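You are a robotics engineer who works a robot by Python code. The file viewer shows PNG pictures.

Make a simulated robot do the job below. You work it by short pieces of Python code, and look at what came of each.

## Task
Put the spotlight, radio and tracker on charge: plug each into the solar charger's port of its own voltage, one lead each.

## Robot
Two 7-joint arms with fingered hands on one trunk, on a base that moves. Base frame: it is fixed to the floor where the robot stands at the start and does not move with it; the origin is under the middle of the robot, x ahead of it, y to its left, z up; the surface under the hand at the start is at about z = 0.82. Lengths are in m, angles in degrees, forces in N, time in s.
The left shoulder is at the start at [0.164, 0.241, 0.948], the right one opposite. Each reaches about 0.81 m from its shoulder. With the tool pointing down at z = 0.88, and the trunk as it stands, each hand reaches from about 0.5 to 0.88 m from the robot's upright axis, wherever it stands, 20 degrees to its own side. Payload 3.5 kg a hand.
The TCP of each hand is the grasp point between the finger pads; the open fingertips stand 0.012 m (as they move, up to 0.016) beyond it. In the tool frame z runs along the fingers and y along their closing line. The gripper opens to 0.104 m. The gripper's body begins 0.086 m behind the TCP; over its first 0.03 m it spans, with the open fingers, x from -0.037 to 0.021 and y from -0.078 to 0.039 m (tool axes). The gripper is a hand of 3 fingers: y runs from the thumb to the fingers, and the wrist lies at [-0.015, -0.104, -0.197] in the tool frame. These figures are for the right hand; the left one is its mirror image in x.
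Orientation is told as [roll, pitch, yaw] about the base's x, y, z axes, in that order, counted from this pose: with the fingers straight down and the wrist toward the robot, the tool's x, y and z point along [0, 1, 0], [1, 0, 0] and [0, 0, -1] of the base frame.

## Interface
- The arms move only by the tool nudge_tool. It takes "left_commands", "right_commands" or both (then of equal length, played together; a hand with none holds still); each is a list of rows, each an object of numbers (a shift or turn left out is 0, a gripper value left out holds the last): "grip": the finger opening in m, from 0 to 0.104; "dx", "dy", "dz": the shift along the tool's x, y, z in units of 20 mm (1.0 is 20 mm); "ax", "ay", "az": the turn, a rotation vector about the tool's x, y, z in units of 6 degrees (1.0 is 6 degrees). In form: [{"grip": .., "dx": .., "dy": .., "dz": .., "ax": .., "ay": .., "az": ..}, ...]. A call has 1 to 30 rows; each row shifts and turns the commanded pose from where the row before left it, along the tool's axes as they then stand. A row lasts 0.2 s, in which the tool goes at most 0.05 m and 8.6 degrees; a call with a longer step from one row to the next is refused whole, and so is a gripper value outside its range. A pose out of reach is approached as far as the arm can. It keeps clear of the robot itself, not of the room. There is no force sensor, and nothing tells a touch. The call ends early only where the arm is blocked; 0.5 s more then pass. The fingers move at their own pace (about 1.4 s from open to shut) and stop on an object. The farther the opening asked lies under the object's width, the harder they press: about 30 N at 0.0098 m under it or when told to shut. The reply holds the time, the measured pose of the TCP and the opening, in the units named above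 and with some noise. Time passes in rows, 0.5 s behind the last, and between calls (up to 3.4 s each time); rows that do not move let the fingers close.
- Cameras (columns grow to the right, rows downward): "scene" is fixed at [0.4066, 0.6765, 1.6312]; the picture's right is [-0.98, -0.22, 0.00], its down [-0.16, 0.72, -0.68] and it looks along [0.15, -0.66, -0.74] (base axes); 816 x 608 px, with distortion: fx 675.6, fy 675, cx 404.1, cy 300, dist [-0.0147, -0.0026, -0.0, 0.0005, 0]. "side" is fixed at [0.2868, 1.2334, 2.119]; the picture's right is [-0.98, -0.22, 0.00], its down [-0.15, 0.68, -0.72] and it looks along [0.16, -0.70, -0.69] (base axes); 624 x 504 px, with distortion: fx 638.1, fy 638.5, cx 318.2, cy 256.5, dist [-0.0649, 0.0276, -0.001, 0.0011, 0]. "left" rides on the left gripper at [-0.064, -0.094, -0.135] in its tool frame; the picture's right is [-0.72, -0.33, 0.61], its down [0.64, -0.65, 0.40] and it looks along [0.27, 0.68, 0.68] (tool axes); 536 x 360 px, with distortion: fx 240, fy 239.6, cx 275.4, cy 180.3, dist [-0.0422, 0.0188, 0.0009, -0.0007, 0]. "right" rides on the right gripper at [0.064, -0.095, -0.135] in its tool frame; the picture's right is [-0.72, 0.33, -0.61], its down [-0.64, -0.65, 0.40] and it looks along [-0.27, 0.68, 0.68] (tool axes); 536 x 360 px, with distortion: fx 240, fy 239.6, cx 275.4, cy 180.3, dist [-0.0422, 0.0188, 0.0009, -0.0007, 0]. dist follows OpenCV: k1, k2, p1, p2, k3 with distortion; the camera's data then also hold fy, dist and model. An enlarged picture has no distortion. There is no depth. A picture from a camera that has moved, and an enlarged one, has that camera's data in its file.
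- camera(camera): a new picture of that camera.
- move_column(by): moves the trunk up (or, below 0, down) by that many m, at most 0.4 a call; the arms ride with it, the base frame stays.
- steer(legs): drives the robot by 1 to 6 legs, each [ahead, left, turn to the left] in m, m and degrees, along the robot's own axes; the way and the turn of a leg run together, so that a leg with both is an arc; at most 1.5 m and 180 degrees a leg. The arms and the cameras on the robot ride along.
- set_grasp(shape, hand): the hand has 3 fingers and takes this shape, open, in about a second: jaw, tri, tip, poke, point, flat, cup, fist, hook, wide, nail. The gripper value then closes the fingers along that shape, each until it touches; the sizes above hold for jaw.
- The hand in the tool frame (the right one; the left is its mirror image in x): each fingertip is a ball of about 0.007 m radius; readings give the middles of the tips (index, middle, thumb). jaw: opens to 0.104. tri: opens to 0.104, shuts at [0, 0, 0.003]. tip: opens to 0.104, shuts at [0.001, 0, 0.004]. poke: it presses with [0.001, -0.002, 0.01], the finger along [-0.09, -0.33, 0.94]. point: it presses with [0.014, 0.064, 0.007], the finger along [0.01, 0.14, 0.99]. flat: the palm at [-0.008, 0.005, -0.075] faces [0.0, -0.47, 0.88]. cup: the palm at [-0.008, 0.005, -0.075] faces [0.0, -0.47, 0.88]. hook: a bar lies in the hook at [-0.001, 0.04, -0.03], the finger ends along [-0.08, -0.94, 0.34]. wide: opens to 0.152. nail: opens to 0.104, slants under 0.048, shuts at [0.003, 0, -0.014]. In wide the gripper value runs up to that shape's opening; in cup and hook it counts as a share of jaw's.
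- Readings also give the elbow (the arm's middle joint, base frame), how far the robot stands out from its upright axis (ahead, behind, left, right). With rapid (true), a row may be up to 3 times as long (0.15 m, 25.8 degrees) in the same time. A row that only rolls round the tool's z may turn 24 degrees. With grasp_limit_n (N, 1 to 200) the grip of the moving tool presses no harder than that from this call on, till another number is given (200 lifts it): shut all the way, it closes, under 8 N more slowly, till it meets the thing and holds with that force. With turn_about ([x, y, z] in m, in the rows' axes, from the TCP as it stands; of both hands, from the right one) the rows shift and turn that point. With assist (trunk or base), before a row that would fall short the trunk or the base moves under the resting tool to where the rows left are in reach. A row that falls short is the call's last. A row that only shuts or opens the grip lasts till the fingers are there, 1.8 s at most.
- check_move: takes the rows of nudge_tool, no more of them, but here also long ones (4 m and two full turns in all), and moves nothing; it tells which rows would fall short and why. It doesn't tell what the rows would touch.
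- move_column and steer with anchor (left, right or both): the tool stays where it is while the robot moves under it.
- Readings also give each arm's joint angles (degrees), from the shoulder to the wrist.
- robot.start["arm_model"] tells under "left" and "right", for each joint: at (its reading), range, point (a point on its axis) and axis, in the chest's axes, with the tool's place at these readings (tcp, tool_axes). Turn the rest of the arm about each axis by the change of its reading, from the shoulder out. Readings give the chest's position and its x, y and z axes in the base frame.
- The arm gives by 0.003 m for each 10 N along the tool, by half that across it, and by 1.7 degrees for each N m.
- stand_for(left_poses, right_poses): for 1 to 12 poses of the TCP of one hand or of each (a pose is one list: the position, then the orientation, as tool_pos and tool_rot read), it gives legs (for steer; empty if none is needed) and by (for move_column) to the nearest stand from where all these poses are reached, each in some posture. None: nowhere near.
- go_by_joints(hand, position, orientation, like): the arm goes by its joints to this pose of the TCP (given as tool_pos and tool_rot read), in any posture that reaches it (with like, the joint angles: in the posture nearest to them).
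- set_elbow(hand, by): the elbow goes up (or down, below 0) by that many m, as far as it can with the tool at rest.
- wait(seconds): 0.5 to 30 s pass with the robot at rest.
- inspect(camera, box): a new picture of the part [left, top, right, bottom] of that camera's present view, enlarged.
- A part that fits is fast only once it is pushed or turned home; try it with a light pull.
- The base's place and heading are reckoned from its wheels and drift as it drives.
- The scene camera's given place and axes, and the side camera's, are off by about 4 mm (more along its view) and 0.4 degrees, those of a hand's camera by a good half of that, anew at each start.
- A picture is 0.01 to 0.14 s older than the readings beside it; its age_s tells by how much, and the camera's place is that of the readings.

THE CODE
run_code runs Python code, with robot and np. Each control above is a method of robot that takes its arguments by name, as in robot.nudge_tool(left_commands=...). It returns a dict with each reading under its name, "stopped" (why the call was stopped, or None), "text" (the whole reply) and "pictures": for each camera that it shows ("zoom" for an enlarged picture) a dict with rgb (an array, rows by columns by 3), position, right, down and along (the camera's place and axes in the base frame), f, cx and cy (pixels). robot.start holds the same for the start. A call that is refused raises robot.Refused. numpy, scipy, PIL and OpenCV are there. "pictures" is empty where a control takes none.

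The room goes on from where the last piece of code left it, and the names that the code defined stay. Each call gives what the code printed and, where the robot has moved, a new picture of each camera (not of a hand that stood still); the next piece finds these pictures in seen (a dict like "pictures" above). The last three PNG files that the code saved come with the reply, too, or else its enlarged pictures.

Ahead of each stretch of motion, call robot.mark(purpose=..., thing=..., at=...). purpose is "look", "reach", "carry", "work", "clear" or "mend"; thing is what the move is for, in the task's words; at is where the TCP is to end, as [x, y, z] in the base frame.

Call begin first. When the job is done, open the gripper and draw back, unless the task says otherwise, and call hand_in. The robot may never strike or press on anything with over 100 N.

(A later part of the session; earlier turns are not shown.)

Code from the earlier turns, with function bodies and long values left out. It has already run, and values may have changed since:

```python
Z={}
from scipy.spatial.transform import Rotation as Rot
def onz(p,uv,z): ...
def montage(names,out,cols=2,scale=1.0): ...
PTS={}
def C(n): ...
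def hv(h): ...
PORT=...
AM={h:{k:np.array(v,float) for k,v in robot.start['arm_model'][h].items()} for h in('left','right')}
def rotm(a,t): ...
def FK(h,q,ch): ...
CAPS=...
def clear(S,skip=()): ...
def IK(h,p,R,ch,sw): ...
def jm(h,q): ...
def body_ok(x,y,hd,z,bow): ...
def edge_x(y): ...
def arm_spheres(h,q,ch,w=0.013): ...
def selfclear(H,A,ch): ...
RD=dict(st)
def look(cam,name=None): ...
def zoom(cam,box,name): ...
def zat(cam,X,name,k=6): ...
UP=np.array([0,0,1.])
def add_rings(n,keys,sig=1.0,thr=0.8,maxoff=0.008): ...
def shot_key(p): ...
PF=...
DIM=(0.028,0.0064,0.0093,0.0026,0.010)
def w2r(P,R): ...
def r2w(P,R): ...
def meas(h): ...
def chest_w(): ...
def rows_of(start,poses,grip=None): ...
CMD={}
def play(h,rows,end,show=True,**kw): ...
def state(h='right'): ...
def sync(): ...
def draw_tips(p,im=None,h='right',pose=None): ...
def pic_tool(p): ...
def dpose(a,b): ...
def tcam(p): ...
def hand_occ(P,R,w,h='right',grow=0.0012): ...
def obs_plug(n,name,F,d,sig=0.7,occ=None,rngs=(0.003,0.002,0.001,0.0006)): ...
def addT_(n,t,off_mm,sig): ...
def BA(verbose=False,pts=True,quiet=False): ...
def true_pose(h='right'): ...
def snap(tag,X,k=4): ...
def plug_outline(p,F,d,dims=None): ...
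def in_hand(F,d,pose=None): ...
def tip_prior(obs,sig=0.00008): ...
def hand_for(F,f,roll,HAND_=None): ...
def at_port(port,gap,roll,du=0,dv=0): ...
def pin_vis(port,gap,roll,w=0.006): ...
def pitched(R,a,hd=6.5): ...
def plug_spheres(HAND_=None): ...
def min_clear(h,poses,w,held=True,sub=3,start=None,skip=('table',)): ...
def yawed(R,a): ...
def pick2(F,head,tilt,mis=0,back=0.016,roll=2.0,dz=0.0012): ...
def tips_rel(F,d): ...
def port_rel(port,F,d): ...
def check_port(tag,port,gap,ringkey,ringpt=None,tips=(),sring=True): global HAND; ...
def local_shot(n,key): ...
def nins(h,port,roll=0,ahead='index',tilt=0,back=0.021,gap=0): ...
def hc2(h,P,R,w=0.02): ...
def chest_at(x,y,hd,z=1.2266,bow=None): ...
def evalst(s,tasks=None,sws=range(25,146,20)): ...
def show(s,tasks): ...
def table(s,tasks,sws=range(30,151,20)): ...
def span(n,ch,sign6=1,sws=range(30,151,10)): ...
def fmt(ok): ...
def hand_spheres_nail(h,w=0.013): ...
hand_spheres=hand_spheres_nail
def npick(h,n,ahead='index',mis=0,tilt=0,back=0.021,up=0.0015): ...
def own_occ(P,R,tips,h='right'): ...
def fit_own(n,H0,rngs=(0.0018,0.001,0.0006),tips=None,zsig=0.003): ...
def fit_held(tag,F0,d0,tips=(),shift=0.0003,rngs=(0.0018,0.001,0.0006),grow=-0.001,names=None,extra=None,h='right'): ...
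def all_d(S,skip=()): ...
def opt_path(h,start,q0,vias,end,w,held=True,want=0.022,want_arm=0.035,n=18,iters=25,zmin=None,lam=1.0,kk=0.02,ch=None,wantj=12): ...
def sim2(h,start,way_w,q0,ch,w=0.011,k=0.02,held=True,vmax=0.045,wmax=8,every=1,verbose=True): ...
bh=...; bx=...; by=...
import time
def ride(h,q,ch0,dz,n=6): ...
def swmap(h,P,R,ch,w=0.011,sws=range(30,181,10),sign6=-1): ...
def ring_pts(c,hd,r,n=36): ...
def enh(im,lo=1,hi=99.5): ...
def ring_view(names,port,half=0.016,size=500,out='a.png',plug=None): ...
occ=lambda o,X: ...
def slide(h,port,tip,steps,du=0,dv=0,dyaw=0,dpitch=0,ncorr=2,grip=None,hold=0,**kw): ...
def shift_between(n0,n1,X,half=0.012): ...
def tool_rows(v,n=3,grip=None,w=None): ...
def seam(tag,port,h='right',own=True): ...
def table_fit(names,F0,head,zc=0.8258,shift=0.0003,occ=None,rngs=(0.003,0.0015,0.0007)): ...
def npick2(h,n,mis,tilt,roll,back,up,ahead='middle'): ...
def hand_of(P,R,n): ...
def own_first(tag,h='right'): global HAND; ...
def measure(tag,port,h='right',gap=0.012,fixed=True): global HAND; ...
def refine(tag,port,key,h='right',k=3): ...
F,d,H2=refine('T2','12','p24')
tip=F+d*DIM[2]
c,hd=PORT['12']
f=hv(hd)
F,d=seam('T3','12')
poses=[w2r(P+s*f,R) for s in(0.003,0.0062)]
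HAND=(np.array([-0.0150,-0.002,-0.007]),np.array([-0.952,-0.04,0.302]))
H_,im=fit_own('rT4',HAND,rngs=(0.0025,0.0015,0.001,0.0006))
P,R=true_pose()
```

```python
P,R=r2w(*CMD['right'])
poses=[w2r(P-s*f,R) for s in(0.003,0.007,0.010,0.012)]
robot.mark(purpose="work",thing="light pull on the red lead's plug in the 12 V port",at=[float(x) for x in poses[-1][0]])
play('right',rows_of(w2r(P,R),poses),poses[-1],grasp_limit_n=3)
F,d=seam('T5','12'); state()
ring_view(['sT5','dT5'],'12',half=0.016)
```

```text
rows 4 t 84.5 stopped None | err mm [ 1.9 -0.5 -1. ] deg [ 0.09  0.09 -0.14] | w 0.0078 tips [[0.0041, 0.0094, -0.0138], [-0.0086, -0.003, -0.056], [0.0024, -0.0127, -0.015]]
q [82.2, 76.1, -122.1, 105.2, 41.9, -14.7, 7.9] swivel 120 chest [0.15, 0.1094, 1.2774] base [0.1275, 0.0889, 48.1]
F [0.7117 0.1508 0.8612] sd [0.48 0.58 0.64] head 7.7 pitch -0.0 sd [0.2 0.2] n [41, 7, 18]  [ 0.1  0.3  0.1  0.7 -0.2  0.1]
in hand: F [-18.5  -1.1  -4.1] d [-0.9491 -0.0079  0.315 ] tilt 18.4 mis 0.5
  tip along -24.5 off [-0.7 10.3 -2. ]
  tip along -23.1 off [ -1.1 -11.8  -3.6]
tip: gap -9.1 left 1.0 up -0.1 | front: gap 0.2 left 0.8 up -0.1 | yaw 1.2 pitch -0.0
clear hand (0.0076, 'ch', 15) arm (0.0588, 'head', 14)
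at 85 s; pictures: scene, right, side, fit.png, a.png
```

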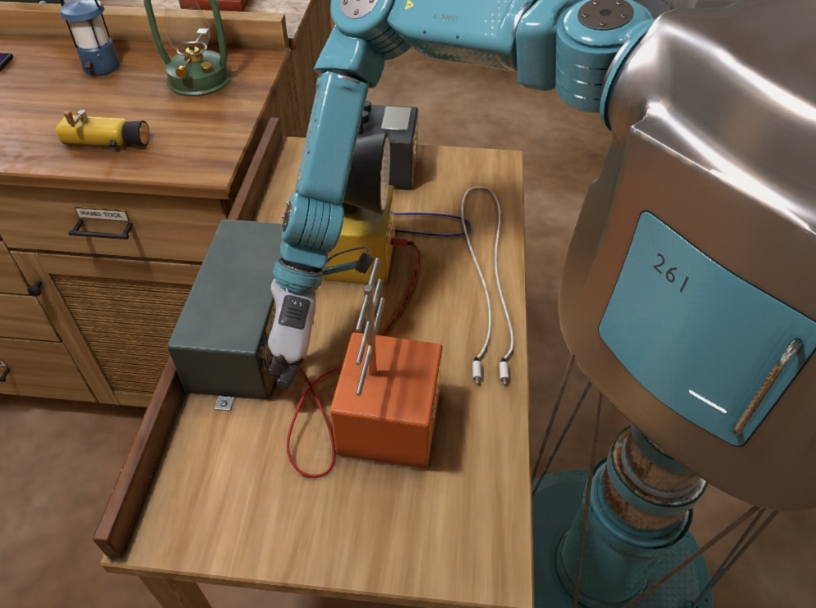

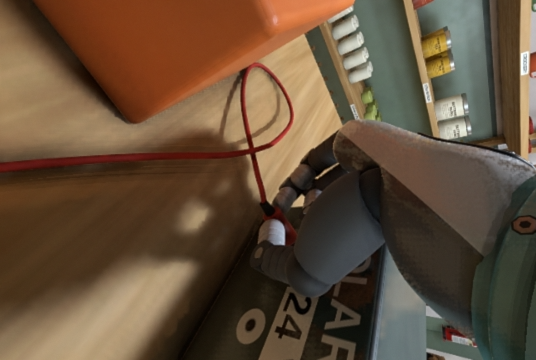

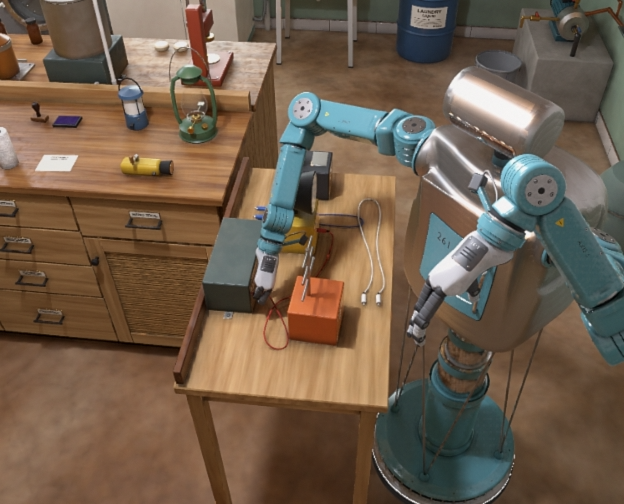

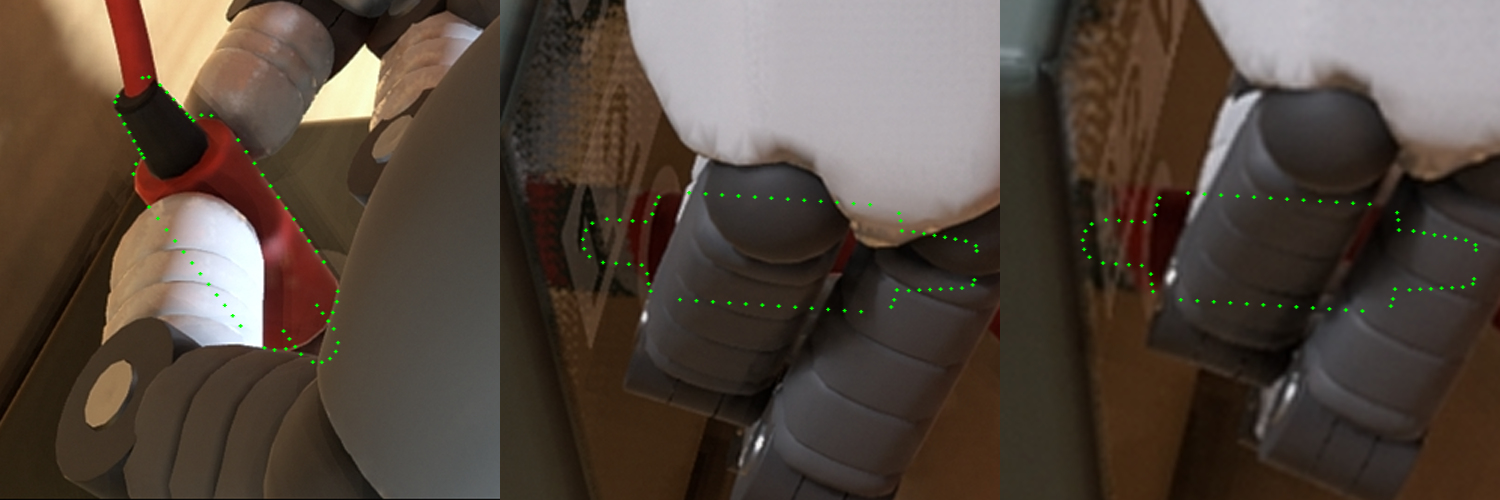

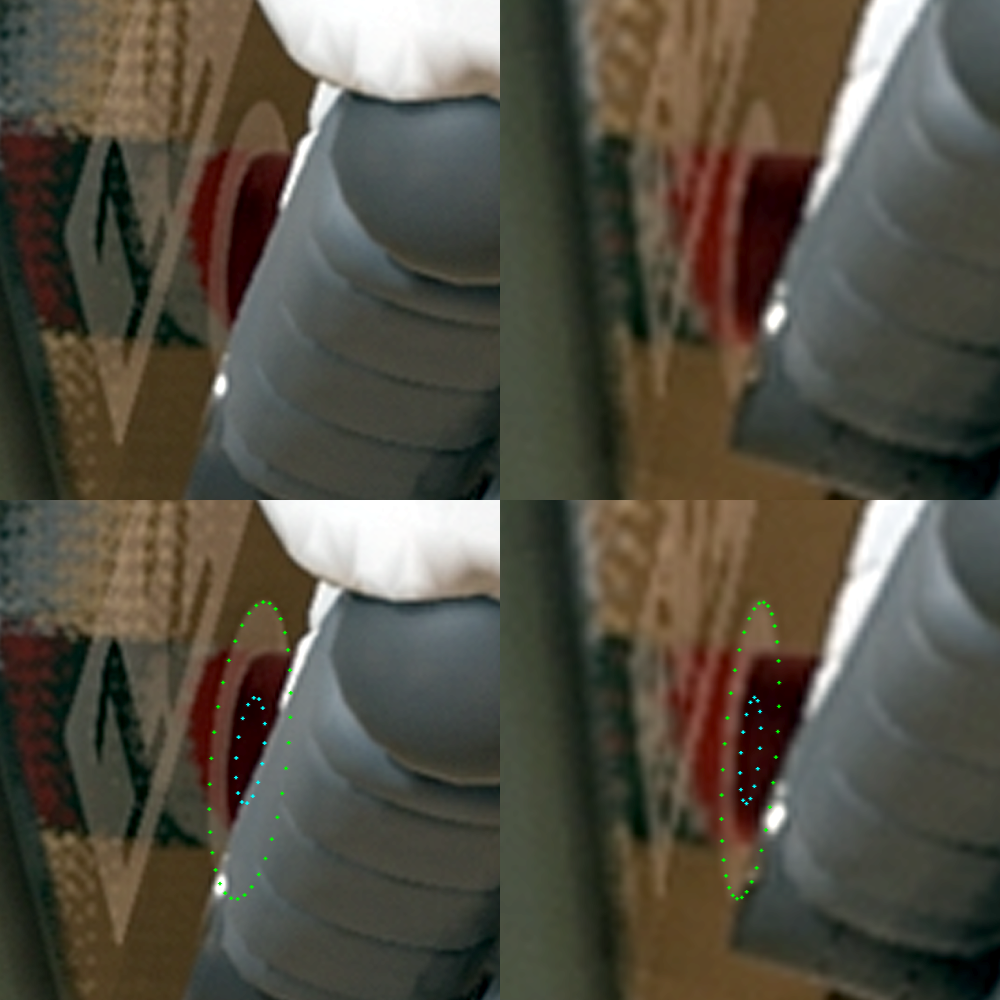

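```python
look('scene','sceneU'); look('side','sideU')
zoom('side',[235,105,385,255],'dU1'); zoom('scene',[380,150,560,400],'sU2')
print({k:(np.round(v[0],4),v[1]) for k,v in PF.items()}); print(PORT)
print(np.round(hand_spheres('right',0.011),3))
```

```text
{'red1': (array([0.7048, 0.1341, 0.8258]), -13.0), 'red2': (array([0.7456, 0.3719, 0.8256]), 5.1), 'bl1': (array([ 0.8162, -0.2327,  0.8255]), 9), 'bl2': (array([ 0.8107, -0.1935,  0.8255]), 9), 'wh1': (array([0.4233, 0.0873, 0.8255]), 100.9), 'wh2': (array([0.3843, 0.078 , 0.825 ]), 100)}
{'12': (array([0.712 , 0.1501, 0.8613]), 6.5), '5': (array([0.7258, 0.0267, 0.8613]), 6.5), '9': (array([ 0.7328, -0.0349,  0.8612]), 6.5), 'spot': (array([ 0.6033, -0.1341,  0.8613]), 6.5), 'radio': (array([ 0.6138, -0.3806,  0.8613]), 6.5), 'tr': (array([0.4698, 0.1798, 0.8613]), 2.7)}
[[ 0.003  0.012 -0.014  0.008]
 [ 0.004  0.019 -0.019  0.008]
 [ 0.004  0.026 -0.023  0.009]
 [ 0.004  0.033 -0.029  0.009]
 [ 0.004  0.039 -0.035  0.009]
 [ 0.004  0.045 -0.041  0.01 ]
 [ 0.006  0.042 -0.05   0.01 ]
 [ 0.008  0.038 -0.06   0.01 ]
 [ 0.009  0.035 -0.07   0.01 ]
 [ 0.011  0.031 -0.079  0.01 ]
 [-0.009 -0.003 -0.057  0.008]
 [-0.01   0.    -0.048  0.008]
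 [-0.011  0.004 -0.039  0.009]
 [-0.011  0.012 -0.037  0.009]
 [-0.012  0.02  -0.035  0.009]
 [-0.012  0.028 -0.033  0.01 ]
 [-0.013  0.029 -0.045  0.01 ]
 [-0.013  0.03  -0.057  0.01 ]
 [-0.014  0.031 -0.068  0.01 ]
 [-0.015  0.032 -0.08   0.01 ]
 [ 0.002 -0.014 -0.016  0.008]
 [ 0.002 -0.026 -0.02   0.009]
 [ 0.002 -0.038 -0.025  0.01 ]
 [ 0.001 -0.038 -0.036  0.01 ]
 [ 0.001 -0.038 -0.046  0.011]
 [ 0.    -0.039 -0.057  0.012]
 [-0.002 -0.034 -0.068  0.015]
 [-0.003 -0.029 -0.08   0.016]
 [-0.016  0.018 -0.092  0.018]
 [-0.016  0.002 -0.1    0.02 ]
 [-0.016 -0.014 -0.108  0.021]
 [-0.016 -0.029 -0.117  0.022]
 [-0.016 -0.045 -0.125  0.024]
 [ 0.004  0.018 -0.092  0.018]
 [ 0.002  0.002 -0.1    0.02 ]
 [ 0.    -0.014 -0.108  0.021]
 [-0.002 -0.029 -0.117  0.022]
 [-0.004 -0.045 -0.125  0.024]
 [-0.015 -0.053 -0.129  0.036]
 [-0.015 -0.069 -0.151  0.039]
 [-0.015 -0.086 -0.173  0.042]
 [ 0.068 -0.105 -0.147  0.018]
 [ 0.04  -0.088 -0.15   0.016]]
at 85 s; pictures: 404_zoom.png, 405_zoom.png
```

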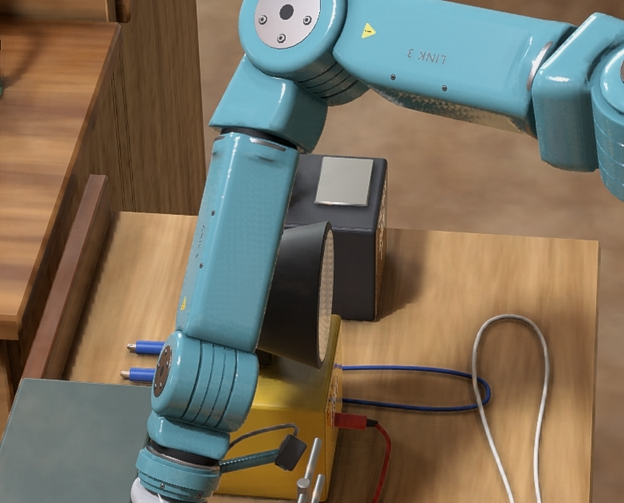

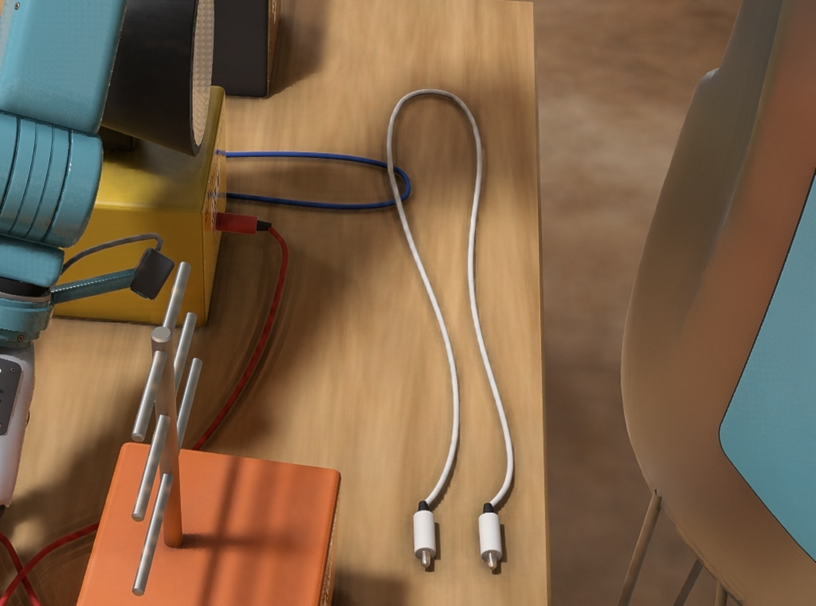

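```python
def plug_cap(port): c,hd=PORT[port]; return (list(c-0.005*hv(hd)),list(c-0.036*hv(hd)),0.0065)
CAPS['pSpot']=plug_cap('spot'); CAPS['p12']=plug_cap('12')
for n in('bl2','bl1'):
    print(n,' '*8,''.join(('%d'%m).ljust(11) for m in(-30,-20,-10,0,10,20,30,40)))
    for tilt in(0,8,16,24,32):
        for roll in(0,7):
            print('t%2d r%d '%(tilt,roll),''.join(hc2('right',*npick2('right',n,mis,tilt,roll,0.0235,0.0005),0.022).ljust(11) for mis in(-30,-20,-10,0,10,20,30,40)))
def Hmodel(tilt,back=0.024,mis=0):
    d=np.array([-np.cos(np.radians(tilt))*np.cos(np.radians(mis)),-np.sin(np.radians(mis)),np.sin(np.radians(tilt))*np.cos(np.radians(mis))]); return np.array([0.003,-0.0013,-0.012])+back*d,d
for port,rolls in(('9',(50,55,60,65,70,75)),('5',(0,15,25,35,45,55)),('radio',(-10,0,10,20,35,50)),('tr',(-10,0,10,20,35,50))):
    print(port,' '*4,''.join(('%d'%m).ljust(22) for m in rolls))
    for tilt in(4,10,16,22,28):
        s=''
        for roll in rolls:
            for gap in(0,0.02):
                P,R=hand_for(PORT[port][0]-gap*hv(PORT[port][1]),hv(PORT[port][1]),roll,Hmodel(tilt)); s+=hc2('right',P,R,0.011).ljust(11)
        print('t%2d   '%tilt,s)
```

```text
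bl2          -30        -20        -10        0          10         20         30         40         
t 0 r0  13rant43   21radio41  11rant41   14radio41  25radio41  24spot5    16spot5    9spot5     
t 0 r7  31rant43   38rant41   27rant41   26rant41   27spot9    21spot9    14spot5    7spot5     
t 8 r0  -1rant43   8rant43    5radio41   1rant41    6radio41   16spot9    12spot9    6spot5     
t 8 r7  21rant43   26rant43   24radio41  13rant41   15radio41  13spot9    8spot9     4spot5     
t16 r0  -5rant43   -7rant43   -2radio41  -11radio41 -11radio41 3radio41   6spot9     4spot7     
t16 r7  12spot36   13spot35   14spot34   3radio41   1radio41   5spot33    1spot9     -0spot8    
t24 r0  1spot35    -12rant43  -17rant43  -22radio41 -26radio41 -11radio41 1spot8     0spot7     
t24 r7  -1spot36   1spot35    2rant43    -9radio41  -14radio41 -14radio41 -3spot9    -4spot7    
t32 r0  -10spot35  -7spot34   -24rant43  -30rant43  -42radio41 -22radio41 -2spot7    -3spot6    
t32 r7  -11spot36  -10spot35  -8spot34   -14rant43  -31radio41 -26radio41 -6spot8    -5spot6    
bl1          -30        -20        -10        0          10         20         30         40         
t 0 r0  1rant41    -17rant41  -1rant41   14radio41  26radio41  27spot5    22spot5    20spot5    
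t 0 r7  14rant41   -0rant41   -1rant41   13rant41   31rant41   25spot5    19spot5    17spot5    
t 8 r0  -13rant43  -6rant41   -15rant41  -2knob41   6radio41   23radio41  20spot5    20spot5    
t 8 r7  0rant43    3rant41    -15rant41  -3rant41   15radio41  22spot5    18spot5    18spot5    
t16 r0  -34rant43  -21rant43  -11radio41 -19knob41  -11radio41 4radio41   19spot5    21spot5    
t16 r7  -14rant43  -11rant43  -8rant41   -13rant41  -2knob41   6radio41   17spot5    19spot5    
t24 r0  -37rant43  -44rant43  -27rant43  -26radio41 -26radio41 -10radio41 16radio41  22spot5    
t24 r7  -16rant43  -26rant43  -24rant43  -14radio41 -19knob41  -13radio41 9radio41   20spot5    
t32 r0  -18rant43  -41rant43  -48rant43  -43radio41 -43radio41 -21radio41 5radio41   23spot5    
t32 r7  -6rant43   -26rant43  -42rant43  -36rant43  -31radio41 -25radio41 -0radio41  21spot5    
9      50                    55                    60                    65                    70                    75                    
t 4    -8ch30     -3spot22   -8ch30     0spot22    -8ch30     4spot22    -9ch31     7spot22    -10ch38    5ch38      -17ch38    1ch38      
t10    -3spot22   -3spot22   0spot22    0spot22    2ch28      4spot22    2ch28      7spot22    -2ch38     10spot22   -6ch38     12spot20   
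t16    -3spot22   -3spot22   0spot22    0spot22    3spot22    3spot22    7spot22    7spot22    7ch15      10spot22   5ch38      12spot20   
t22    -3spot22   -3spot22   -0spot22   -0spot22   3spot22    3spot22    6spot22    6spot22    9ch15      10spot22   9ch15      12spot20   
t28    -4spot22   -4spot22   -1spot22   -1spot22   3spot22    3spot22    6spot22    6spot22    9spot22    9a343      12spot20   -2a343     
5      0                     15                    25                    35                    45                    55                    
t 4    -29head41  -32head41  -6ch28     2head41    -7ch28     13ch28     -7ch29     12ch29     -8ch29     12ch29     -9ch30     11ch30     
t10    -30head41  -33head43  1head41    -4head41   2ch28      22ch28     2ch28      22ch28     2ch28      22ch28     2ch28      22ch28     
t16    -34head43  -39head43  -5head41   -2head41   7ch15      19head41   7ch15      27ch15     7ch15      27ch15     7ch15      27ch15     
t22    -42head43  -47head43  -8head41   4head43    9ch15      20head41   9ch15      29ch15     9ch15      29ch15     9ch15      14a243     
t28    -50head43  -55head43  -2head41   -5head43   11head41   24head41   12ch15     32ch15     12ch15     24a243     12ch15     -1a243     
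radio      -10                   0                     10                    20                    35                    50                    
t 4    1radio28   16radio28  -1radio28  15radio28  -4radio28  14radio28  -7radio28  13radio28  -8radio29  12radio29  -6radio30  12radio30  
t10    4radio15   24radio15  4radio15   24radio15  4radio28   22radio28  1radio28   21radio28  2radio28   21radio28  3radio30   22radio30  
t16    6radio15   26radio15  6radio15   26radio15  6radio15   26radio15  6radio15   26radio15  6radio15   26radio15  6radio15   26radio15  
t22    9radio15   29radio15  9radio15   29radio15  9radio15   29radio15  9radio15   29radio15  9radio15   29radio15  9radio15   29radio15  
t28    12radio15  32radio15  12radio15  32radio15  12radio15  32radio15  12radio15  32radio15  12radio15  32radio15  12radio15  32radio15  
tr      -10                   0                     10                    20                    35                    50                    
t 4    1tr28      16tr28     -1tr28     15tr28     -4tr28     14tr28     -7tr28     13tr28     -8tr29     12tr29     -8tr30     11tr30     
t10    4tr15      24tr15     4tr15      24tr15     4tr28      22tr28     1tr28      21tr28     1tr28      21tr28     2tr30      22tr30     
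t16    6tr15      26tr15     6tr15      26tr15     6tr15      26tr15     6tr15      26tr15     6tr15      26tr15     6tr15      26tr15     
t22    9tr15      29tr15     9tr15      29tr15     9tr15      29tr15     9tr15      29tr15     9tr15      29tr15     9tr15      29tr15     
t28    12tr15     32tr15     12tr15     32tr15     12tr15     32tr15     12tr15     32tr15     12tr15     32tr15     12tr15     32tr15
at 85 s; pictures: none, as the robot has not moved
```

```python
def insP(port,roll,tilt=16,gap=0.008): return hand_for(PORT[port][0]-gap*hv(PORT[port][1]),hv(PORT[port][1]),roll,Hmodel(tilt))
TK={'bl2':[npick2('right','bl2',-10,16,6,0.0235,0.0005)],
    '9':[insP('9',66)],
    'bl1':[npick2('right','bl1',22,12,0,0.0235,0.0005)],
    'radio':[insP('radio',r_,12) for r_ in(0,25)],
    'wh1':[npick2('right','wh1',0,18,0,0.0235,0.0005)],'wh2':[npick2('right','wh2',0,18,0,0.0235,0.0005)],
    '5':[insP('5',40)],'tr':[insP('tr',r_) for r_ in(0,25)]}
def oksw(n,ch,cmin=0.015,jmin=8,sws=range(30,171,10)):
    best=[]
    for P,R in TK[n]:
        ok=[]
        for sw in sws:
            for q in IK('right',P,R,ch,sw):
                if q[5]<15 and jm('right',q)>jmin and 22<q[3]:
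                    H,A=arm_spheres('right',q,ch,0.02)
                    if clear(A)[0]>cmin and selfclear(H,A,ch)>0.02: ok.append(sw); break
        if len(ok)>len(best): best=ok
    return best
def rng_(l):
    if not l: return '-'
    out=[]; a=l[0]
    for p,q in zip(l,l[1:]+[999]):
        if q!=p+10: out.append('%d-%d'%(a/10,p/10) if p>a else '%d'%(a/10)); a=q
    return ','.join(out)
t=time.time(); print(' '*28,''.join(n.ljust(12) for n in TK))
for z in(1.277,1.36):
  for hd_ in(49,20):
    for y in(0.088,-0.02,-0.13,-0.24,-0.35):
        x=min(edge_x(y)-0.215,0.127+(0.088-y)*0.114) ; ch=chest_at(x,y,hd_,z)
        print('%.3f %6.3f %3d %.2f ok%3.0f  '%(x,y,hd_,z,body_ok(x,y,hd_,z,0)*1000),''.join(rng_(oksw(n,ch)).ljust(12) for n in TK))
print(time.time()-t)
```

```text
bl2         9           bl1         radio       wh1         wh2         5           tr          
0.127  0.088  49 1.28 ok 60   -           3,10-12     -           5-11        4-8,12-13   4-10,12-13  10-12       3-5,8-9,11  
0.139 -0.020  49 1.28 ok 60   -           10-13       -           3-7,13-17   3-6,12      3-6,12      9-12        3-4,8-12    
0.152 -0.130  49 1.28 ok 60   -           10-13       -           3-7,11-17   3,12        3-5,11-12   9-13        3-13        
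0.164 -0.240  49 1.28 ok 60   -           -           6-12        3-9,13-17   3-4,12      3-5,11-12   9-13        3-13        
0.177 -0.350  49 1.28 ok  4   -           -           3-12        3-11,14-15  -           -           -           -           
0.127  0.088  20 1.28 ok 60   -           3-4,10-13   -           3-11,13-15  4-12        4-12        3,9-13      3-12        
0.139 -0.020  20 1.28 ok 60   -           3,9-13      -           3-17        3-12        3-12        9-13        3-12        
0.152 -0.130  20 1.28 ok 60   -           -           -           3-12        3-12        3-12        -           3-10        
0.164 -0.240  20 1.28 ok 60   -           -           -           3-12        -           -           -           -           
0.177 -0.350  20 1.28 ok  4   -           -           -           3-12        -           -           -           -           
0.127  0.088  49 1.36 ok 60   -           3-5,8-14    -           3-9         3-13        3-13        3-5,8-13    3-11        
0.139 -0.020  49 1.36 ok 60   -           8-13        -           3-10        3-7,10-13   3-12        8-13        3-12        
0.152 -0.130  49 1.36 ok 60   -           3-13        -           3-9,17      3-6,10-12   3-12        7-13        3-12        
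0.164 -0.240  49 1.36 ok 60   -           -           -           3-14        -           3-11        -           3-12        
0.177 -0.350  49 1.36 ok  4   -           -           -           3-14        -           -           -           -           
0.127  0.088  20 1.36 ok 60   -           3-13        -           3-14        3-12        3-12        3-13        3-12        
0.139 -0.020  20 1.36 ok 60   -           -           -           3-14        3-12        3-12        -           3-11        
0.152 -0.130  20 1.36 ok 60   -           -           -           3-13        -           -           -           5-6         
0.164 -0.240  20 1.36 ok 60   -           -           -           3-13        -           -           -           -           
0.177 -0.350  20 1.36 ok  4   -           -           -           3-13        -           -           -           -           
12.336198806762695
at 85 s; pictures: none, as the robot has not moved
```

```python
def armbest(P,R,ch,sws=range(30,171,10),w=0.022,s6=-1):
    out=[]
    for sw in sws:
        for q in IK('right',P,R,ch,sw):
            if (q[5]<15 if s6<0 else True) and jm('right',q)>5 and q[3]>15:
                H,A=arm_spheres('right',q,ch,w); c=clear(A); out.append((c[0],sw,c[1],c[2],int(q[3]),int(jm('right',q))))
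    return max(out) if out else None
stands=[(0.127,0.088,49,1.277),(0.139,-0.02,35,1.25),(0.152,-0.13,49,1.25),(0.164,-0.24,49,1.277),(0.168,-0.28,65,1.277),(0.168,-0.28,49,1.2)]
for n in('bl2','bl1'):
  for tilt,roll,mis in((16,6,-10),(16,8,-20),(8,7,-10),(8,7,0),(0,0,0),(0,7,0),(8,0,15),(10,0,20),(12,0,25),(16,0,30),(16,0,40)):
    P,R=npick2('right',n,mis,tilt,roll,0.0235,0.0005); s=''
    for st in stands:
        b=armbest(P,R,chest_at(*st)); s+=('%3.0f %s%d s%d e%d'%(b[0]*1000,b[2],b[3],b[1],b[4]) if b else '-').ljust(22)
    print(n,tilt,roll,mis,hc2('right',P,R,0.022).ljust(11),s)
```

```text
bl2 16 6 -10 13radio41     8 rant8 s50 e51      -4 rant13 s30 e73    -16 rant13 s30 e90    -23 rant14 s130 e84   -15 rant14 s130 e93    -9 rant14 s160 e101  
bl2 16 8 -20 13spot35     12 rant8 s80 e60      10 rant12 s30 e78     -1 rant13 s30 e94    -19 rant13 s30 e87    -18 rant13 s30 e96     -8 rant14 s160 e104  
bl2 8 7 -10 24radio41    27 rant13 s170 e40    -1 rant13 s30 e65    -19 rant14 s30 e83     -9 rant15 s120 e77     0 rant15 s130 e87    10 rant15 s170 e95   
bl2 8 7 0 13rant41     21 rant14 s70 e29     -3 rant14 s30 e59    -22 rant14 s30 e79     -4 rant15 s110 e73     7 rant15 s130 e83    15 rant15 s170 e92   
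bl2 0 0 0 14radio41   -                     -10 rant15 s30 e38    -12 rant15 s110 e67    11 rant15 s120 e61    23 rant15 s120 e73    34 rant15 s120 e83   
bl2 0 7 0 26rant41    -                       3 rant15 s30 e47    -16 rant16 s130 e71     3 rant16 s130 e64    18 rant15 s130 e76    26 rant15 s170 e84   
bl2 8 0 15 13radio41   -                      -9 rant15 s30 e38    -13 rant15 s110 e67    11 rant15 s120 e61    23 rant15 s120 e73    33 rant15 s120 e83   
bl2 10 0 20 14spot9     -                      -9 rant15 s30 e36    -13 rant16 s110 e65    11 rant15 s110 e60    24 rant15 s120 e72    35 rant14 s110 e82   
bl2 12 0 25 10spot9     -                      -8 rant15 s30 e33    -14 rant16 s110 e64    11 rant15 s110 e58    25 rant15 s120 e71    36 rant15 s110 e81   
bl2 16 0 30 6spot9      -                     -10 rant15 s30 e33    -11 rant16 s110 e64    12 rant15 s110 e59    25 rant15 s120 e71    37 rant14 s110 e81   
bl2 16 0 40 4spot7      -                     -                     -17 rant17 s120 e58     7 rant16 s110 e51    24 rant16 s120 e65    40 rant15 s110 e75   
bl1 16 6 -10 -9rant41    -15 rant13 s170 e35   -35 rant13 s30 e67    -20 rant13 s130 e87    -8 rant4 s110 e84     -6 rant3 s130 e93     -5 rant3 s130 e102   
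bl1 16 8 -20 -9rant43    -12 rant8 s160 e48    -24 rant12 s30 e74    -29 rant12 s30 e91    -20 rant13 s110 e88   -16 rant13 s130 e96   -13 rant13 s130 e105  
bl1 8 7 -10 -15rant41   -                     -29 rant13 s30 e59    -10 rant14 s110 e80     9 rant13 s120 e78    14 rant13 s130 e87    17 rant8 s130 e96    
bl1 8 7 0 -3rant41    -                     -33 rant14 s30 e52     -4 rant14 s120 e76    16 rant14 s110 e73    22 rant14 s120 e83    27 rant13 s120 e92   
bl1 0 0 0 14radio41   -                     -34 rant15 s30 e23      8 rant15 s110 e62    35 rant14 s110 e61    43 rant14 s120 e72    53 rant13 s110 e83   
bl1 0 7 0 13rant41    -                     -23 rant15 s30 e38     -3 rant15 s130 e67    23 rant15 s110 e64    32 rant15 s120 e75    41 rant14 s110 e85   
bl1 8 0 15 14radio41   -                     -33 rant15 s30 e22      7 rant15 s110 e62    34 rant15 s110 e61    43 rant14 s120 e72    53 rant14 s110 e83   
bl1 10 0 20 18radio41   -                     -28 rant15 s30 e15      7 rant15 s110 e61    34 rant15 s110 e59    44 rant15 s120 e71    54 rant14 s110 e82   
bl1 12 0 25 21spot5     -                     -                       7 rant15 s110 e60    34 rant15 s110 e58    44 rant14 s110 e70    55 rant14 s110 e81   
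bl1 16 0 30 19spot5     -                     -                       9 rant15 s110 e60    36 rant15 s110 e58    46 rant15 s120 e70    56 rant14 s110 e81   
bl1 16 0 40 21spot5     -                     -                       0 rant16 s100 e53    31 rant16 s110 e50    45 rant15 s110 e64    60 rant14 s110 e76
at 85 s; pictures: none, as the robot has not moved
```

```python
TK['bl2']=[npick2('right','bl2',20,12,0,0.0235,0.0005)]
TK['bl2b']=[npick2('right','bl2',0,10,7,0.0235,0.0005)]
def cell(n,ch,sws=range(30,171,10)):
    b=[x for x in(armbest(P,R,ch,sws,0.015) for P,R in TK[n]) if x]
    if not b: return '-'
    b=max(b); return '%.0f s%d e%d j%d'%(b[0]*1000,b[1],b[4],b[5])
t=time.time(); names=['bl2','bl2b','9','bl1','radio','wh1','5','tr']; print(' '*28,''.join(n.ljust(18) for n in names))
for z in(1.16,1.22,1.28):
  for hd_ in(45,60,75,90):
    for y in(-0.2,-0.25,-0.30,-0.34):
        x=edge_x(y)-0.215; ch=chest_at(x,y,hd_,z)
        print('%.3f %6.3f %3d %.2f ok%3.0f  '%(x,y,hd_,z,body_ok(x,y,hd_,z,0)*1000),''.join(cell(n,ch).ljust(18) for n in names))
print(time.time()-t)
```

```text
s140 e45 j6    60 s110 e91 j33   -                 9 s30 e76 j20     57 s140 e60 j7    90 s130 e76 j5    
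0.183 -0.340  45 1.16 ok  3   47 s110 e89 j32   20 s120 e97 j10   -                 63 s120 e90 j11   -                 11 s30 e62 j14    37 s140 e41 j7    38 s100 e60 j5    
0.167 -0.200  60 1.16 ok 20   17 s160 e96 j9    6 s160 e106 j18   44 s120 e100 j14  31 s110 e92 j27   89 s60 e126 j15   8 s120 e119 j12   67 s130 e107 j10  72 s140 e121 j7   
0.172 -0.250  60 1.16 ok 20   27 s120 e99 j23   12 s160 e108 j13  44 s120 e89 j18   45 s120 e96 j21   88 s60 e136 j7    20 s130 e108 j7   63 s120 e97 j15   82 s140 e109 j8   
0.178 -0.300  60 1.16 ok 20   38 s120 e100 j25  16 s160 e108 j21  43 s130 e75 j11   57 s120 e98 j22   -                 14 s120 e97 j19   64 s130 e85 j9    88 s140 e96 j9    
0.183 -0.340  60 1.16 ok  3   46 s120 e99 j26   20 s120 e107 j36  40 s130 e62 j13   62 s120 e98 j24   -                 9 s120 e86 j15    61 s130 e74 j12   89 s130 e84 j17   
0.167 -0.200  75 1.16 ok 25   -11 s120 e92 j16  18 s170 e104 j7   45 s120 e113 j16  9 s110 e86 j11    105 s60 e133 j5   17 s140 e132 j11  68 s130 e120 j23  49 s130 e118 j10  
0.172 -0.250  75 1.16 ok 25   18 s160 e97 j7    7 s160 e108 j17   45 s120 e104 j6   28 s110 e92 j15   90 s60 e124 j5    17 s140 e123 j6   68 s130 e112 j24  55 s130 e125 j7   
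0.178 -0.300  75 1.16 ok 25   26 s160 e100 j12  13 s160 e110 j10  45 s120 e94 j13   43 s120 e97 j22   -                 9 s120 e113 j12   67 s130 e102 j18  69 s140 e92 j6    
0.183 -0.340  75 1.16 ok  3   35 s120 e102 j25  17 s160 e111 j28  44 s120 e84 j17   53 s110 e99 j24   -                 11 s120 e104 j15  65 s130 e93 j12   77 s130 e103 j11  
0.167 -0.200  90 1.16 ok 42   18 s170 e81 j5    18 s170 e94 j12   46 s170 e121 j14  -26 s80 e72 j8    -                 -                 71 s170 e126 j10  45 s130 e133 j9   
0.172 -0.250  90 1.16 ok 42   19 s170 e88 j5    16 s170 e100 j10  46 s170 e114 j10  7 s170 e81 j5     -                 22 s140 e133 j10  67 s130 e120 j23  49 s130 e122 j6   
0.178 -0.300  90 1.16 ok 26   12 s160 e94 j5    17 s170 e105 j7   46 s170 e106 j6   17 s170 e88 j5    -                 18 s140 e125 j18  67 s130 e113 j30  52 s130 e128 j7   
0.183 -0.340  90 1.16 ok  3   18 s160 e97 j10   7 s160 e107 j17   44 s120 e98 j15   34 s120 e93 j7    -                 18 s140 e117 j17  67 s130 e106 j33  55 s120 e119 j11  
0.167 -0.200  45 1.22 ok 54   16 s110 e78 j30   12 s170 e90 j5    44 s130 e64 j12   38 s120 e76 j16   92 s150 e128 j15  20 s120 e89 j17   64 s130 e76 j12   88 s130 e95 j13   
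0.172 -0.250  45 1.22 ok 54   27 s110 e78 j31   4 s120 e89 j20    32 s130 e44 j13   48 s110 e77 j29   89 s40 e134 j9    14 s120 e76 j13   62 s130 e61 j13   90 s130 e80 j9    
0.178 -0.300  45 1.22 ok 26   35 s120 e76 j17   10 s120 e86 j20   -                 56 s110 e77 j30   -                 15 s30 e58 j17    49 s140 e37 j5    93 s30 e62 j6     
0.183 -0.340  45 1.22 ok  3   39 s110 e74 j31   14 s110 e83 j36   -                 60 s110 e75 j30   -                 19 s30 e37 j8     -                 -                 
0.167 -0.200  60 1.22 ok 54   21 s160 e86 j12   12 s160 e97 j11   44 s120 e86 j19   32 s110 e82 j10   90 s50 e122 j13   25 s130 e105 j5   65 s120 e95 j16   74 s140 e90 j6    
0.172 -0.250  60 1.22 ok 54   27 s160 e88 j11   16 s160 e98 j5    43 s120 e73 j21   45 s130 e85 j5    94 s150 e131 j8   17 s120 e95 j17   65 s130 e84 j8    81 s130 e98 j11   
0.178 -0.300  60 1.22 ok 26   37 s120 e88 j22   19 s160 e97 j15   43 s130 e57 j13   56 s120 e86 j20   89 s40 e137 j6    19 s120 e82 j15   64 s130 e71 j11   89 s130 e84 j12   
0.183 -0.340  60 1.22 ok  3   43 s120 e87 j22   20 s160 e96 j10   30 s140 e37 j5    62 s120 e86 j21   -                 12 s30 e69 j28    60 s130 e57 j13   90 s130 e70 j13   
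0.167 -0.200  75 1.22 ok 54   -5 s120 e85 j13   9 s160 e97 j13    45 s110 e101 j26  13 s120 e79 j13   103 s80 e131 j5   10 s30 e118 j18   68 s160 e109 j6   57 s130 e108 j8   
0.172 -0.250  75 1.22 ok 54   25 s160 e89 j9    15 s160 e100 j6   45 s110 e91 j25   32 s110 e85 j13   91 s50 e121 j5    11 s120 e110 j13  66 s120 e101 j9   62 s130 e113 j6   
0.178 -0.300  75 1.22 ok 26   32 s160 e91 j8    14 s150 e101 j41  44 s120 e80 j21   46 s120 e89 j12   87 s80 e130 j6    15 s120 e99 j16   65 s120 e90 j15   75 s130 e101 j8   
0.183 -0.340  75 1.22 ok  3   38 s130 e92 j5    24 s160 e101 j37  44 s120 e69 j23   56 s120 e90 j11   86 s80 e136 j7    17 s120 e90 j18   65 s130 e80 j6    84 s130 e91 j10   
0.167 -0.200  90 1.22 ok 54   -11 s30 e76 j7    5 s160 e89 j5     47 s170 e110 j18  -19 s90 e68 j5    -                 13 s30 e128 j14   78 s170 e118 j17  36 s90 e136 j7    
0.172 -0.250  90 1.22 ok 54   -12 s120 e83 j7   8 s160 e95 j11    46 s170 e103 j12  7 s120 e77 j5     -                 10 s30 e121 j17   71 s170 e111 j12  39 s100 e127 j16  
0.178 -0.300  90 1.22 ok 26   22 s160 e88 j9    13 s160 e99 j9    46 s170 e94 j8    26 s120 e83 j9    -                 10 s120 e112 j14  67 s130 e103 j23  59 s130 e98 j6    
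0.183 -0.340  90 1.22 ok  3   28 s160 e90 j9    9 s150 e101 j23   44 s110 e86 j25   40 s120 e86 j13   -                 13 s120 e104 j16  66 s130 e95 j10   64 s120 e107 j14  
0.167 -0.200  45 1.28 ok 54   3 s120 e60 j11    -12 s110 e73 j50  46 s130 e35 j13   26 s110 e57 j24   106 s30 e131 j12  27 s120 e71 j13   62 s130 e56 j12   93 s30 e80 j21    
0.172 -0.250  45 1.28 ok 54   12 s110 e59 j24   -5 s120 e72 j33   -                 37 s110 e58 j24   105 s40 e133 j10  25 s120 e54 j7    54 s130 e32 j13   93 s30 e63 j12    
0.178 -0.300  45 1.28 ok 26   20 s100 e56 j35   1 s120 e68 j30    -                 44 s110 e56 j23   104 s30 e133 j10  28 s60 e20 j8     -                 -                 
0.183 -0.340  45 1.28 ok  3   23 s100 e51 j34   2 s120 e64 j28    -                 48 s110 e53 j22   101 s30 e132 j11  -                 -                 -                 
0.167 -0.200  60 1.28 ok 54   7 s120 e71 j16    -9 s130 e84 j22   43 s130 e67 j12   26 s120 e67 j16   105 s50 e131 j12  23 s120 e89 j17   65 s120 e80 j21   79 s130 e96 j6    
0.172 -0.250  60 1.28 ok 54   20 s120 e73 j15   2 s130 e84 j33    44 s130 e51 j14   40 s120 e70 j16   106 s30 e136 j7   25 s120 e77 j14   64 s120 e67 j23   89 s30 e56 j15    
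0.178 -0.300  60 1.28 ok 26   30 s120 e72 j15   10 s130 e83 j22   -                 50 s120 e71 j15   106 s30 e138 j5   24 s120 e62 j8    62 s130 e49 j14   90 s120 e66 j17   
0.183 -0.340  60 1.28 ok  3   36 s120 e70 j14   14 s130 e80 j18   -                 56 s110 e70 j29   88 s160 e131 j12  20 s30 e44 j23    45 s140 e19 j6    94 s110 e49 j15   
0.167 -0.200  75 1.28 ok 54   -7 s110 e74 j9    14 s160 e86 j8    44 s110 e86 j31   12 s110 e68 j8    104 s70 e126 j5   26 s130 e103 j6   67 s120 e96 j19   64 s130 e94 j8    
0.172 -0.250  75 1.28 ok 54   27 s160 e77 j8    10 s150 e89 j22   44 s110 e75 j31   31 s120 e73 j5    103 s70 e133 j7   20 s120 e94 j19   66 s120 e86 j21   73 s130 e99 j6    
0.178 -0.300  75 1.28 ok 26   26 s120 e79 j17   17 s150 e90 j39   43 s110 e60 j30   46 s120 e76 j10   104 s60 e137 j6   23 s120 e82 j16   65 s120 e75 j23   85 s130 e86 j8    
0.183 -0.340  75 1.28 ok  3   35 s120 e79 j18   16 s130 e89 j28   44 s140 e44 j7    54 s120 e78 j18   86 s80 e128 j7    25 s120 e71 j11   64 s130 e63 j13   89 s120 e74 j19   
0.167 -0.200  90 1.28 ok 54   -12 s30 e68 j15   -1 s30 e82 j25    44 s130 e97 j13   -15 s100 e60 j5   -                 19 s130 e113 j13  76 s170 e106 j9   50 s90 e122 j21   
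0.172 -0.250  90 1.28 ok 54   -10 s110 e74 j7   -14 s30 e87 j27   44 s110 e89 j31   9 s110 e68 j6     -                 28 s130 e106 j9   70 s160 e99 j5    63 s130 e97 j6    
0.178 -0.300  90 1.28 ok 26   4 s100 e78 j8     -10 s110 e90 j5   44 s110 e79 j31   28 s110 e74 j6    -                 18 s120 e97 j25   67 s120 e90 j24   69 s130 e102 j5   
0.183 -0.340  90 1.28 ok  3   17 s100 e80 j9    -6 s100 e91 j5    44 s110 e68 j30   37 s100 e77 j8    -                 21 s120 e88 j20   66 s120 e81 j26   78 s130 e92 j7    
32.518648862838745
at 85 s; pictures: none, as the robot has not moved
```

```python
CAPS['bl2']=(list(PF['bl2'][0]-0.004*hv(9)),list(PF['bl2'][0]-0.024*hv(9)),0.0064)
def swmap2(h,P,R,ch,w=0.011,sws=range(30,181,10)):
    s=''
    for sw in sws:
        best=None
        for q in IK(h,np.array(P),R,ch,sw):
            if best is None or jm(h,q)-30*(q[5]>25)>jm(h,best)-30*(best[5]>25): best=q
        if best is None or jm(h,best)<0: s+='    --  '; continue
        H,A=arm_spheres(h,best,ch,w); s+=' %3.0f%s%-3.0f'%(min(clear(A)[0],selfclear(H,A,ch))*1000,'/' if best[5]<25 else '+',jm(h,best))
    return s
Hb=Hmodel(12)
path=[npick2('right','bl1',22,12,0,0.0235,0.0005)]+[hand_for(np.array(p),hv(hh),r_,Hb) for p,hh,r_ in(((0.80,-0.25,0.90),25,15),((0.73,-0.27,0.91),12,25),((0.65,-0.28,0.90),6,22),((0.585,-0.30,0.88),6,10),((0.585,-0.35,0.865),6,-5))]+[insP('radio',-15,12,0.02),insP('radio',-15,12,0.0)]
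for st in((0.178,-0.30,75,1.28),(0.176,-0.28,60,1.28),(0.12,-0.32,65,1.24)):
    ch=chest_at(*st); print(st,np.round(ch[0]+ch[1]@AM['right']['point'][1],3)); print(' '*10,''.join('%8d'%s for s in range(30,181,10)))
    for P,R in path: print(hc2('right',P,R,0.015).ljust(10),swmap2('right',P,R,ch))
print(onz(C('side0'),(605,268),0.0),onz(C('side0'),(560,118),0.0),onz(C('side0'),(497,105),0.0))
```

```text
(0.178, -0.3, 75, 1.28) [ 0.421 -0.323  1.279]
                 30      40      50      60      70      80      90     100     110     120     130     140     150     160     170     180
5bl22        -9/24    3/30   13/36   20/40   27/35   33/30   38/25   42/20   44/15   46/11   45/4      --      --    41/9      --      --  
13rant42    -24/14  -17/21  -10/28   -5/29    1/22    5/14   10/16   14/17   15/20   15/26   16/35   22/37   24/37   14/36   15/32     --  
-14rant43   -15/10  -18/16  -20/17  -19/17  -18/17  -19/9   -18/13  -17/17  -15/17  -12/17   -9/17   -5/17   -6/17  -17/17  -12/17  -18/17 
-3radio22    27/4    37/4    38/4    40/4    41/4    42/4    42/3    39/4    37/4    36/4    36/4    40/4    40/4    39/4    40/4    37/4  
36radio21      --      --   -37/1     1/1    39/1    76/1      --      --      --      --      --      --      --      --    90/1    76/1  
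29radio15      --      --      --      --   -11/1    19/6    48/2      --      --      --      --      --      --      --      --      --  
24radio15   -52/0   -61/2   -63/1   -45/2   -14/4    16/7    43/5      --      --      --      --      --      --      --      --      --  
4radio15    -38/3   -44/5   -45/5   -30/6    -0/8    29/11   57/5      --      --      --      --      --      --      --      --      --  
(0.176, -0.28, 60, 1.28) [ 0.404 -0.365  1.279]
                 30      40      50      60      70      80      90     100     110     120     130     140     150     160     170     180
5bl22         1/28   11/34   19/40   26/46   32/52   38/58   42/52   45/41   46+70   47+70   46+52   43+20     --      --      --      --  
13rant42    -18/17  -12/24   -6/30    0/38    5/44    9/38   14/32   15/23   14/4    14/44   15/44   20/38   24/30   16/24   14/19     --  
-14rant43   -18/11  -21/17  -21/22  -19/22  -21/22  -21/22  -20/22  -18/9   -16/22  -12/22   -9/22   -5/22   -5/22  -18/21  -13/14  -22/6  
-3radio22    37/8    39/8    41/8    42/8    42/8    40/8    39/8    37/6    36/4    36/8    38/8    40/8    40/8    41/8    39/8    36/7  
36radio21    -7/2    30/2    70/2   101/2   100/2   100/2   101/2      --      --      --      --   101/2    98/2    86/2    74/2    62/2  
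29radio15   -58/3   -42/6   -18/11   18/15   55/14   82/8    83/2      --      --      --      --      --      --      --    81/0    80/15 
24radio15   -32/8   -24/9   -12/12   13/15   44/17   76/11   98/5      --      --      --      --      --      --      --      --      --  
4radio15    -13/11   -3/13   11/16   34/20   64/17   87/11   88/5      --      --      --      --      --      --      --      --      --  
(0.12, -0.32, 65, 1.24) [ 0.362 -0.369  1.238]
                 30      40      50      60      70      80      90     100     110     120     130     140     150     160     170     180
5bl22        -2/25    8/30   15/36   21/41   26/47   30/52   34/47   36/37   36+63   36+63   32+49     --      --      --      --      --  
13rant42    -20/14  -13/20   -8/27   -3/34    1/41    4/36    7/26   10/11   13/35   15/46   16/33   17/16   18/34   19/28   15/19   14/13 
-14rant43   -19/6   -21/12  -22/19  -19/26  -20/28  -20/26  -19/13  -17/25  -14/28  -11/28   -8/28   -5/28   -2/27   -1/20    2/13    0/7  
-3radio22    38/7    39/11   40/11   42/11   43/11   42/11   40/10   39/11   37/11   36/11   36/11   38/11   46/11   48/11   38/11   37/7  
36radio21    42/2    73/2   102/2   101/2   100/2   100/2   101/2   102/2   104/2   103/2   102/2   102/2   106/2   100/2    92/2    86/2  
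29radio15    -8/12    6/13   26/13   54/13   80/13   81/8    82/1      --      --    80/4    80/7    82/8    79/11   80/13   82/13   81/13 
24radio15     6/10   12/16   24/18   44/22   71/17   95/10   97/3      --      --      --    94/3    91/3      --    91/3    90/7    89/14 
4radio15     25/12   33/20   45/23   65/25   86/17   87/10   88/4      --      --    90/1      --      --      --    87/4    86/11   84/18 
[-0.5651 -1.1031  0.    ] [-0.4202 -2.4076  0.    ] [-0.0338 -2.4741  0.    ]
at 85 s; pictures: none, as the robot has not moved
```

```python
Bn=(0.176,-0.285,60.0)
def rel_pose(P,R,s_from,s_to):
    Q=rotm(UP,np.radians(s_to[2]-s_from[2])); return Q@(P-np.array([*s_from[:2],0]))+np.array([*s_to[:2],0]),Q@R
A0=(bx,by,bh); q0=np.array(RD['right_joint angles']); ch0=chest_w(); S1=true_pose(); f=hv(6.5)
Gb=npick2('right','bl1',22,12,0,0.0235,0.0005)
up=rel_pose(Gb[0]+np.array([0,0,0.235]),Gb[1],Bn,A0); print(up[0])
CAPS.pop('p12')
wy=[(S1[0]-0.005*f+0.010*UP,S1[1]),(S1[0]-0.022*f+0.06*UP,S1[1]),(np.array([0.70,0.10,0.99]),Rot.from_rotvec(0.6*Rot.from_matrix(up[1]@S1[1].T).as_rotvec()).as_matrix()@S1[1]),up]
q1=sim2('right',S1,wy,q0,ch0,w=0.022,held=False,vmax=0.04)
CAPS['p12']=plug_cap('12')
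ql=np.array(RD['left_joint angles'])
for u in np.linspace(0,1,9):
    s=np.array(A0)*(1-u)+np.array(Bn)*u; ch=chest_at(*s,1.277); H,A=arm_spheres('right',q1,ch,0.022); Hl,Al=arm_spheres('left',ql,ch,0.1)
    print(np.round(s,3),clear(H),clear(A),clear(np.r_[Hl,Al]),'%.0f'%(body_ok(*s,1.277,0)*1000))
chB=chest_at(*Bn,1.277); print(); q2=sim2('right',FK('right',q1,chB)[:2],[Gb],q1,chB,w=0.028,held=False)
```

```text
[0.747  0.0234 1.0469]
0 [0.691 0.148 0.86 ] hand 12 ch15 | sw118 arm 62head self 258 jm 25 [  84   77 -122  107   42  -16    7]
1 [0.679 0.147 0.887] hand 23 ch15 | sw115 arm 59a1 self 246 jm 24 [  88   81 -123  114   46  -21    4]
2 [0.675 0.144 0.926] hand 37 ch20 | sw109 arm 67a1 self 241 jm 25 [  95   86 -122  119   57  -27   -7]
3 [0.685 0.126 0.959] hand 49 ch20 | sw104 arm 101head self 265 jm 26 [ 100   93 -119  118   81  -32  -33]
4 [0.699 0.102 0.988] hand 69 ch0 | sw99 arm 113head self 296 jm 29 [ 103   98 -115  115   99  -40  -52]
5 [0.714 0.076 1.013] hand 88 head41 | sw95 arm 127head self 321 jm 33 [ 106  101 -112  111  108  -49  -63]
6 [0.732 0.048 1.034] hand 92 head22 | sw91 arm 139head self 320 jm 37 [ 109  103 -110  105  114  -58  -72]
7 [0.743 0.03  1.044] hand 85 head22 | sw89 arm 146head self 320 jm 38 [ 111  104 -109  101  117  -63  -76]
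8 [0.747 0.023 1.047] hand 84 head22 | sw88 arm 145rant self 319 jm 38 [ 112  104 -109   99  117  -65  -77]
[ 0.127  0.088 49.2  ] (0.0835, 'head', 22) (0.1458, 'rant', 17) (0.5216, 'table', 69) 61
[ 0.133  0.041 50.55 ] (0.0673, 'head', 22) (0.1232, 'rant', 17) (0.5241, 'table', 69) 60
[ 0.139 -0.005 51.9  ] (0.0584, 'head', 21) (0.1064, 'rant', 17) (0.5265, 'table', 69) 59
[ 0.145 -0.052 53.25 ] (0.0526, 'head', 20) (0.0947, 'rant', 16) (0.5199, 'a1', 0) 58
[ 0.151 -0.098 54.6  ] (0.0458, 'head', 0) (0.0907, 'rant', 16) (0.5027, 'a1', 0) 57
[ 0.158 -0.145 55.95 ] (0.0435, 'head', 2) (0.0918, 'rant', 15) (0.4888, 'a1', 0) 56
[ 0.164 -0.192 57.3  ] (0.049, 'head', 2) (0.0994, 'rant', 14) (0.4786, 'a1', 0) 56
[ 0.17  -0.238 58.65 ] (0.0625, 'head', 3) (0.1113, 'rant', 14) (0.4725, 'a1', 0) 55
[ 0.176 -0.285 60.   ] (0.0806, 'rant', 41) (0.1252, 'rant', 13) (0.4707, 'a1', 0) 35

0 [ 0.794 -0.235  1.044] hand 72 head5 | sw89 arm 119rant self 319 jm 36 [ 112  104 -111   99  118  -63  -78]
1 [ 0.795 -0.235  1.012] hand 54 head5 | sw93 arm 100rant self 320 jm 31 [ 111  103 -116   98  119  -58  -82]
2 [ 0.795 -0.234  0.971] hand 42 head5 | sw100 arm 78rant self 321 jm 23 [ 110  101 -124   95  123  -51  -88]
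3 [ 0.796 -0.234  0.929] hand 38 spot4 | sw109 arm 64rant self 323 jm 13 [ 110   96 -134   91  131  -44  -97]
4 [ 0.796 -0.233  0.887] hand 20 spot5 | sw122 arm 56rant self 322 jm 4 [ 107   89 -143   85  149  -36 -112]
5 [ 0.797 -0.233  0.845] hand 20 spot5 | sw128 arm 51rant self 317 jm 4 [  67   83 -110   79  160  -34 -123]
6 [ 0.797 -0.232  0.82 ] hand 7 bl21 | sw129 arm 49rant self 313 jm 2 [  54   80  -99   74  162  -35 -126]
7 [ 0.797 -0.232  0.812] hand 4 bl21 | sw130 arm 47rant self 311 jm 0 [  52   79  -99   72  164  -35 -128]
at 85 s; pictures: none, as the robot has not moved
```

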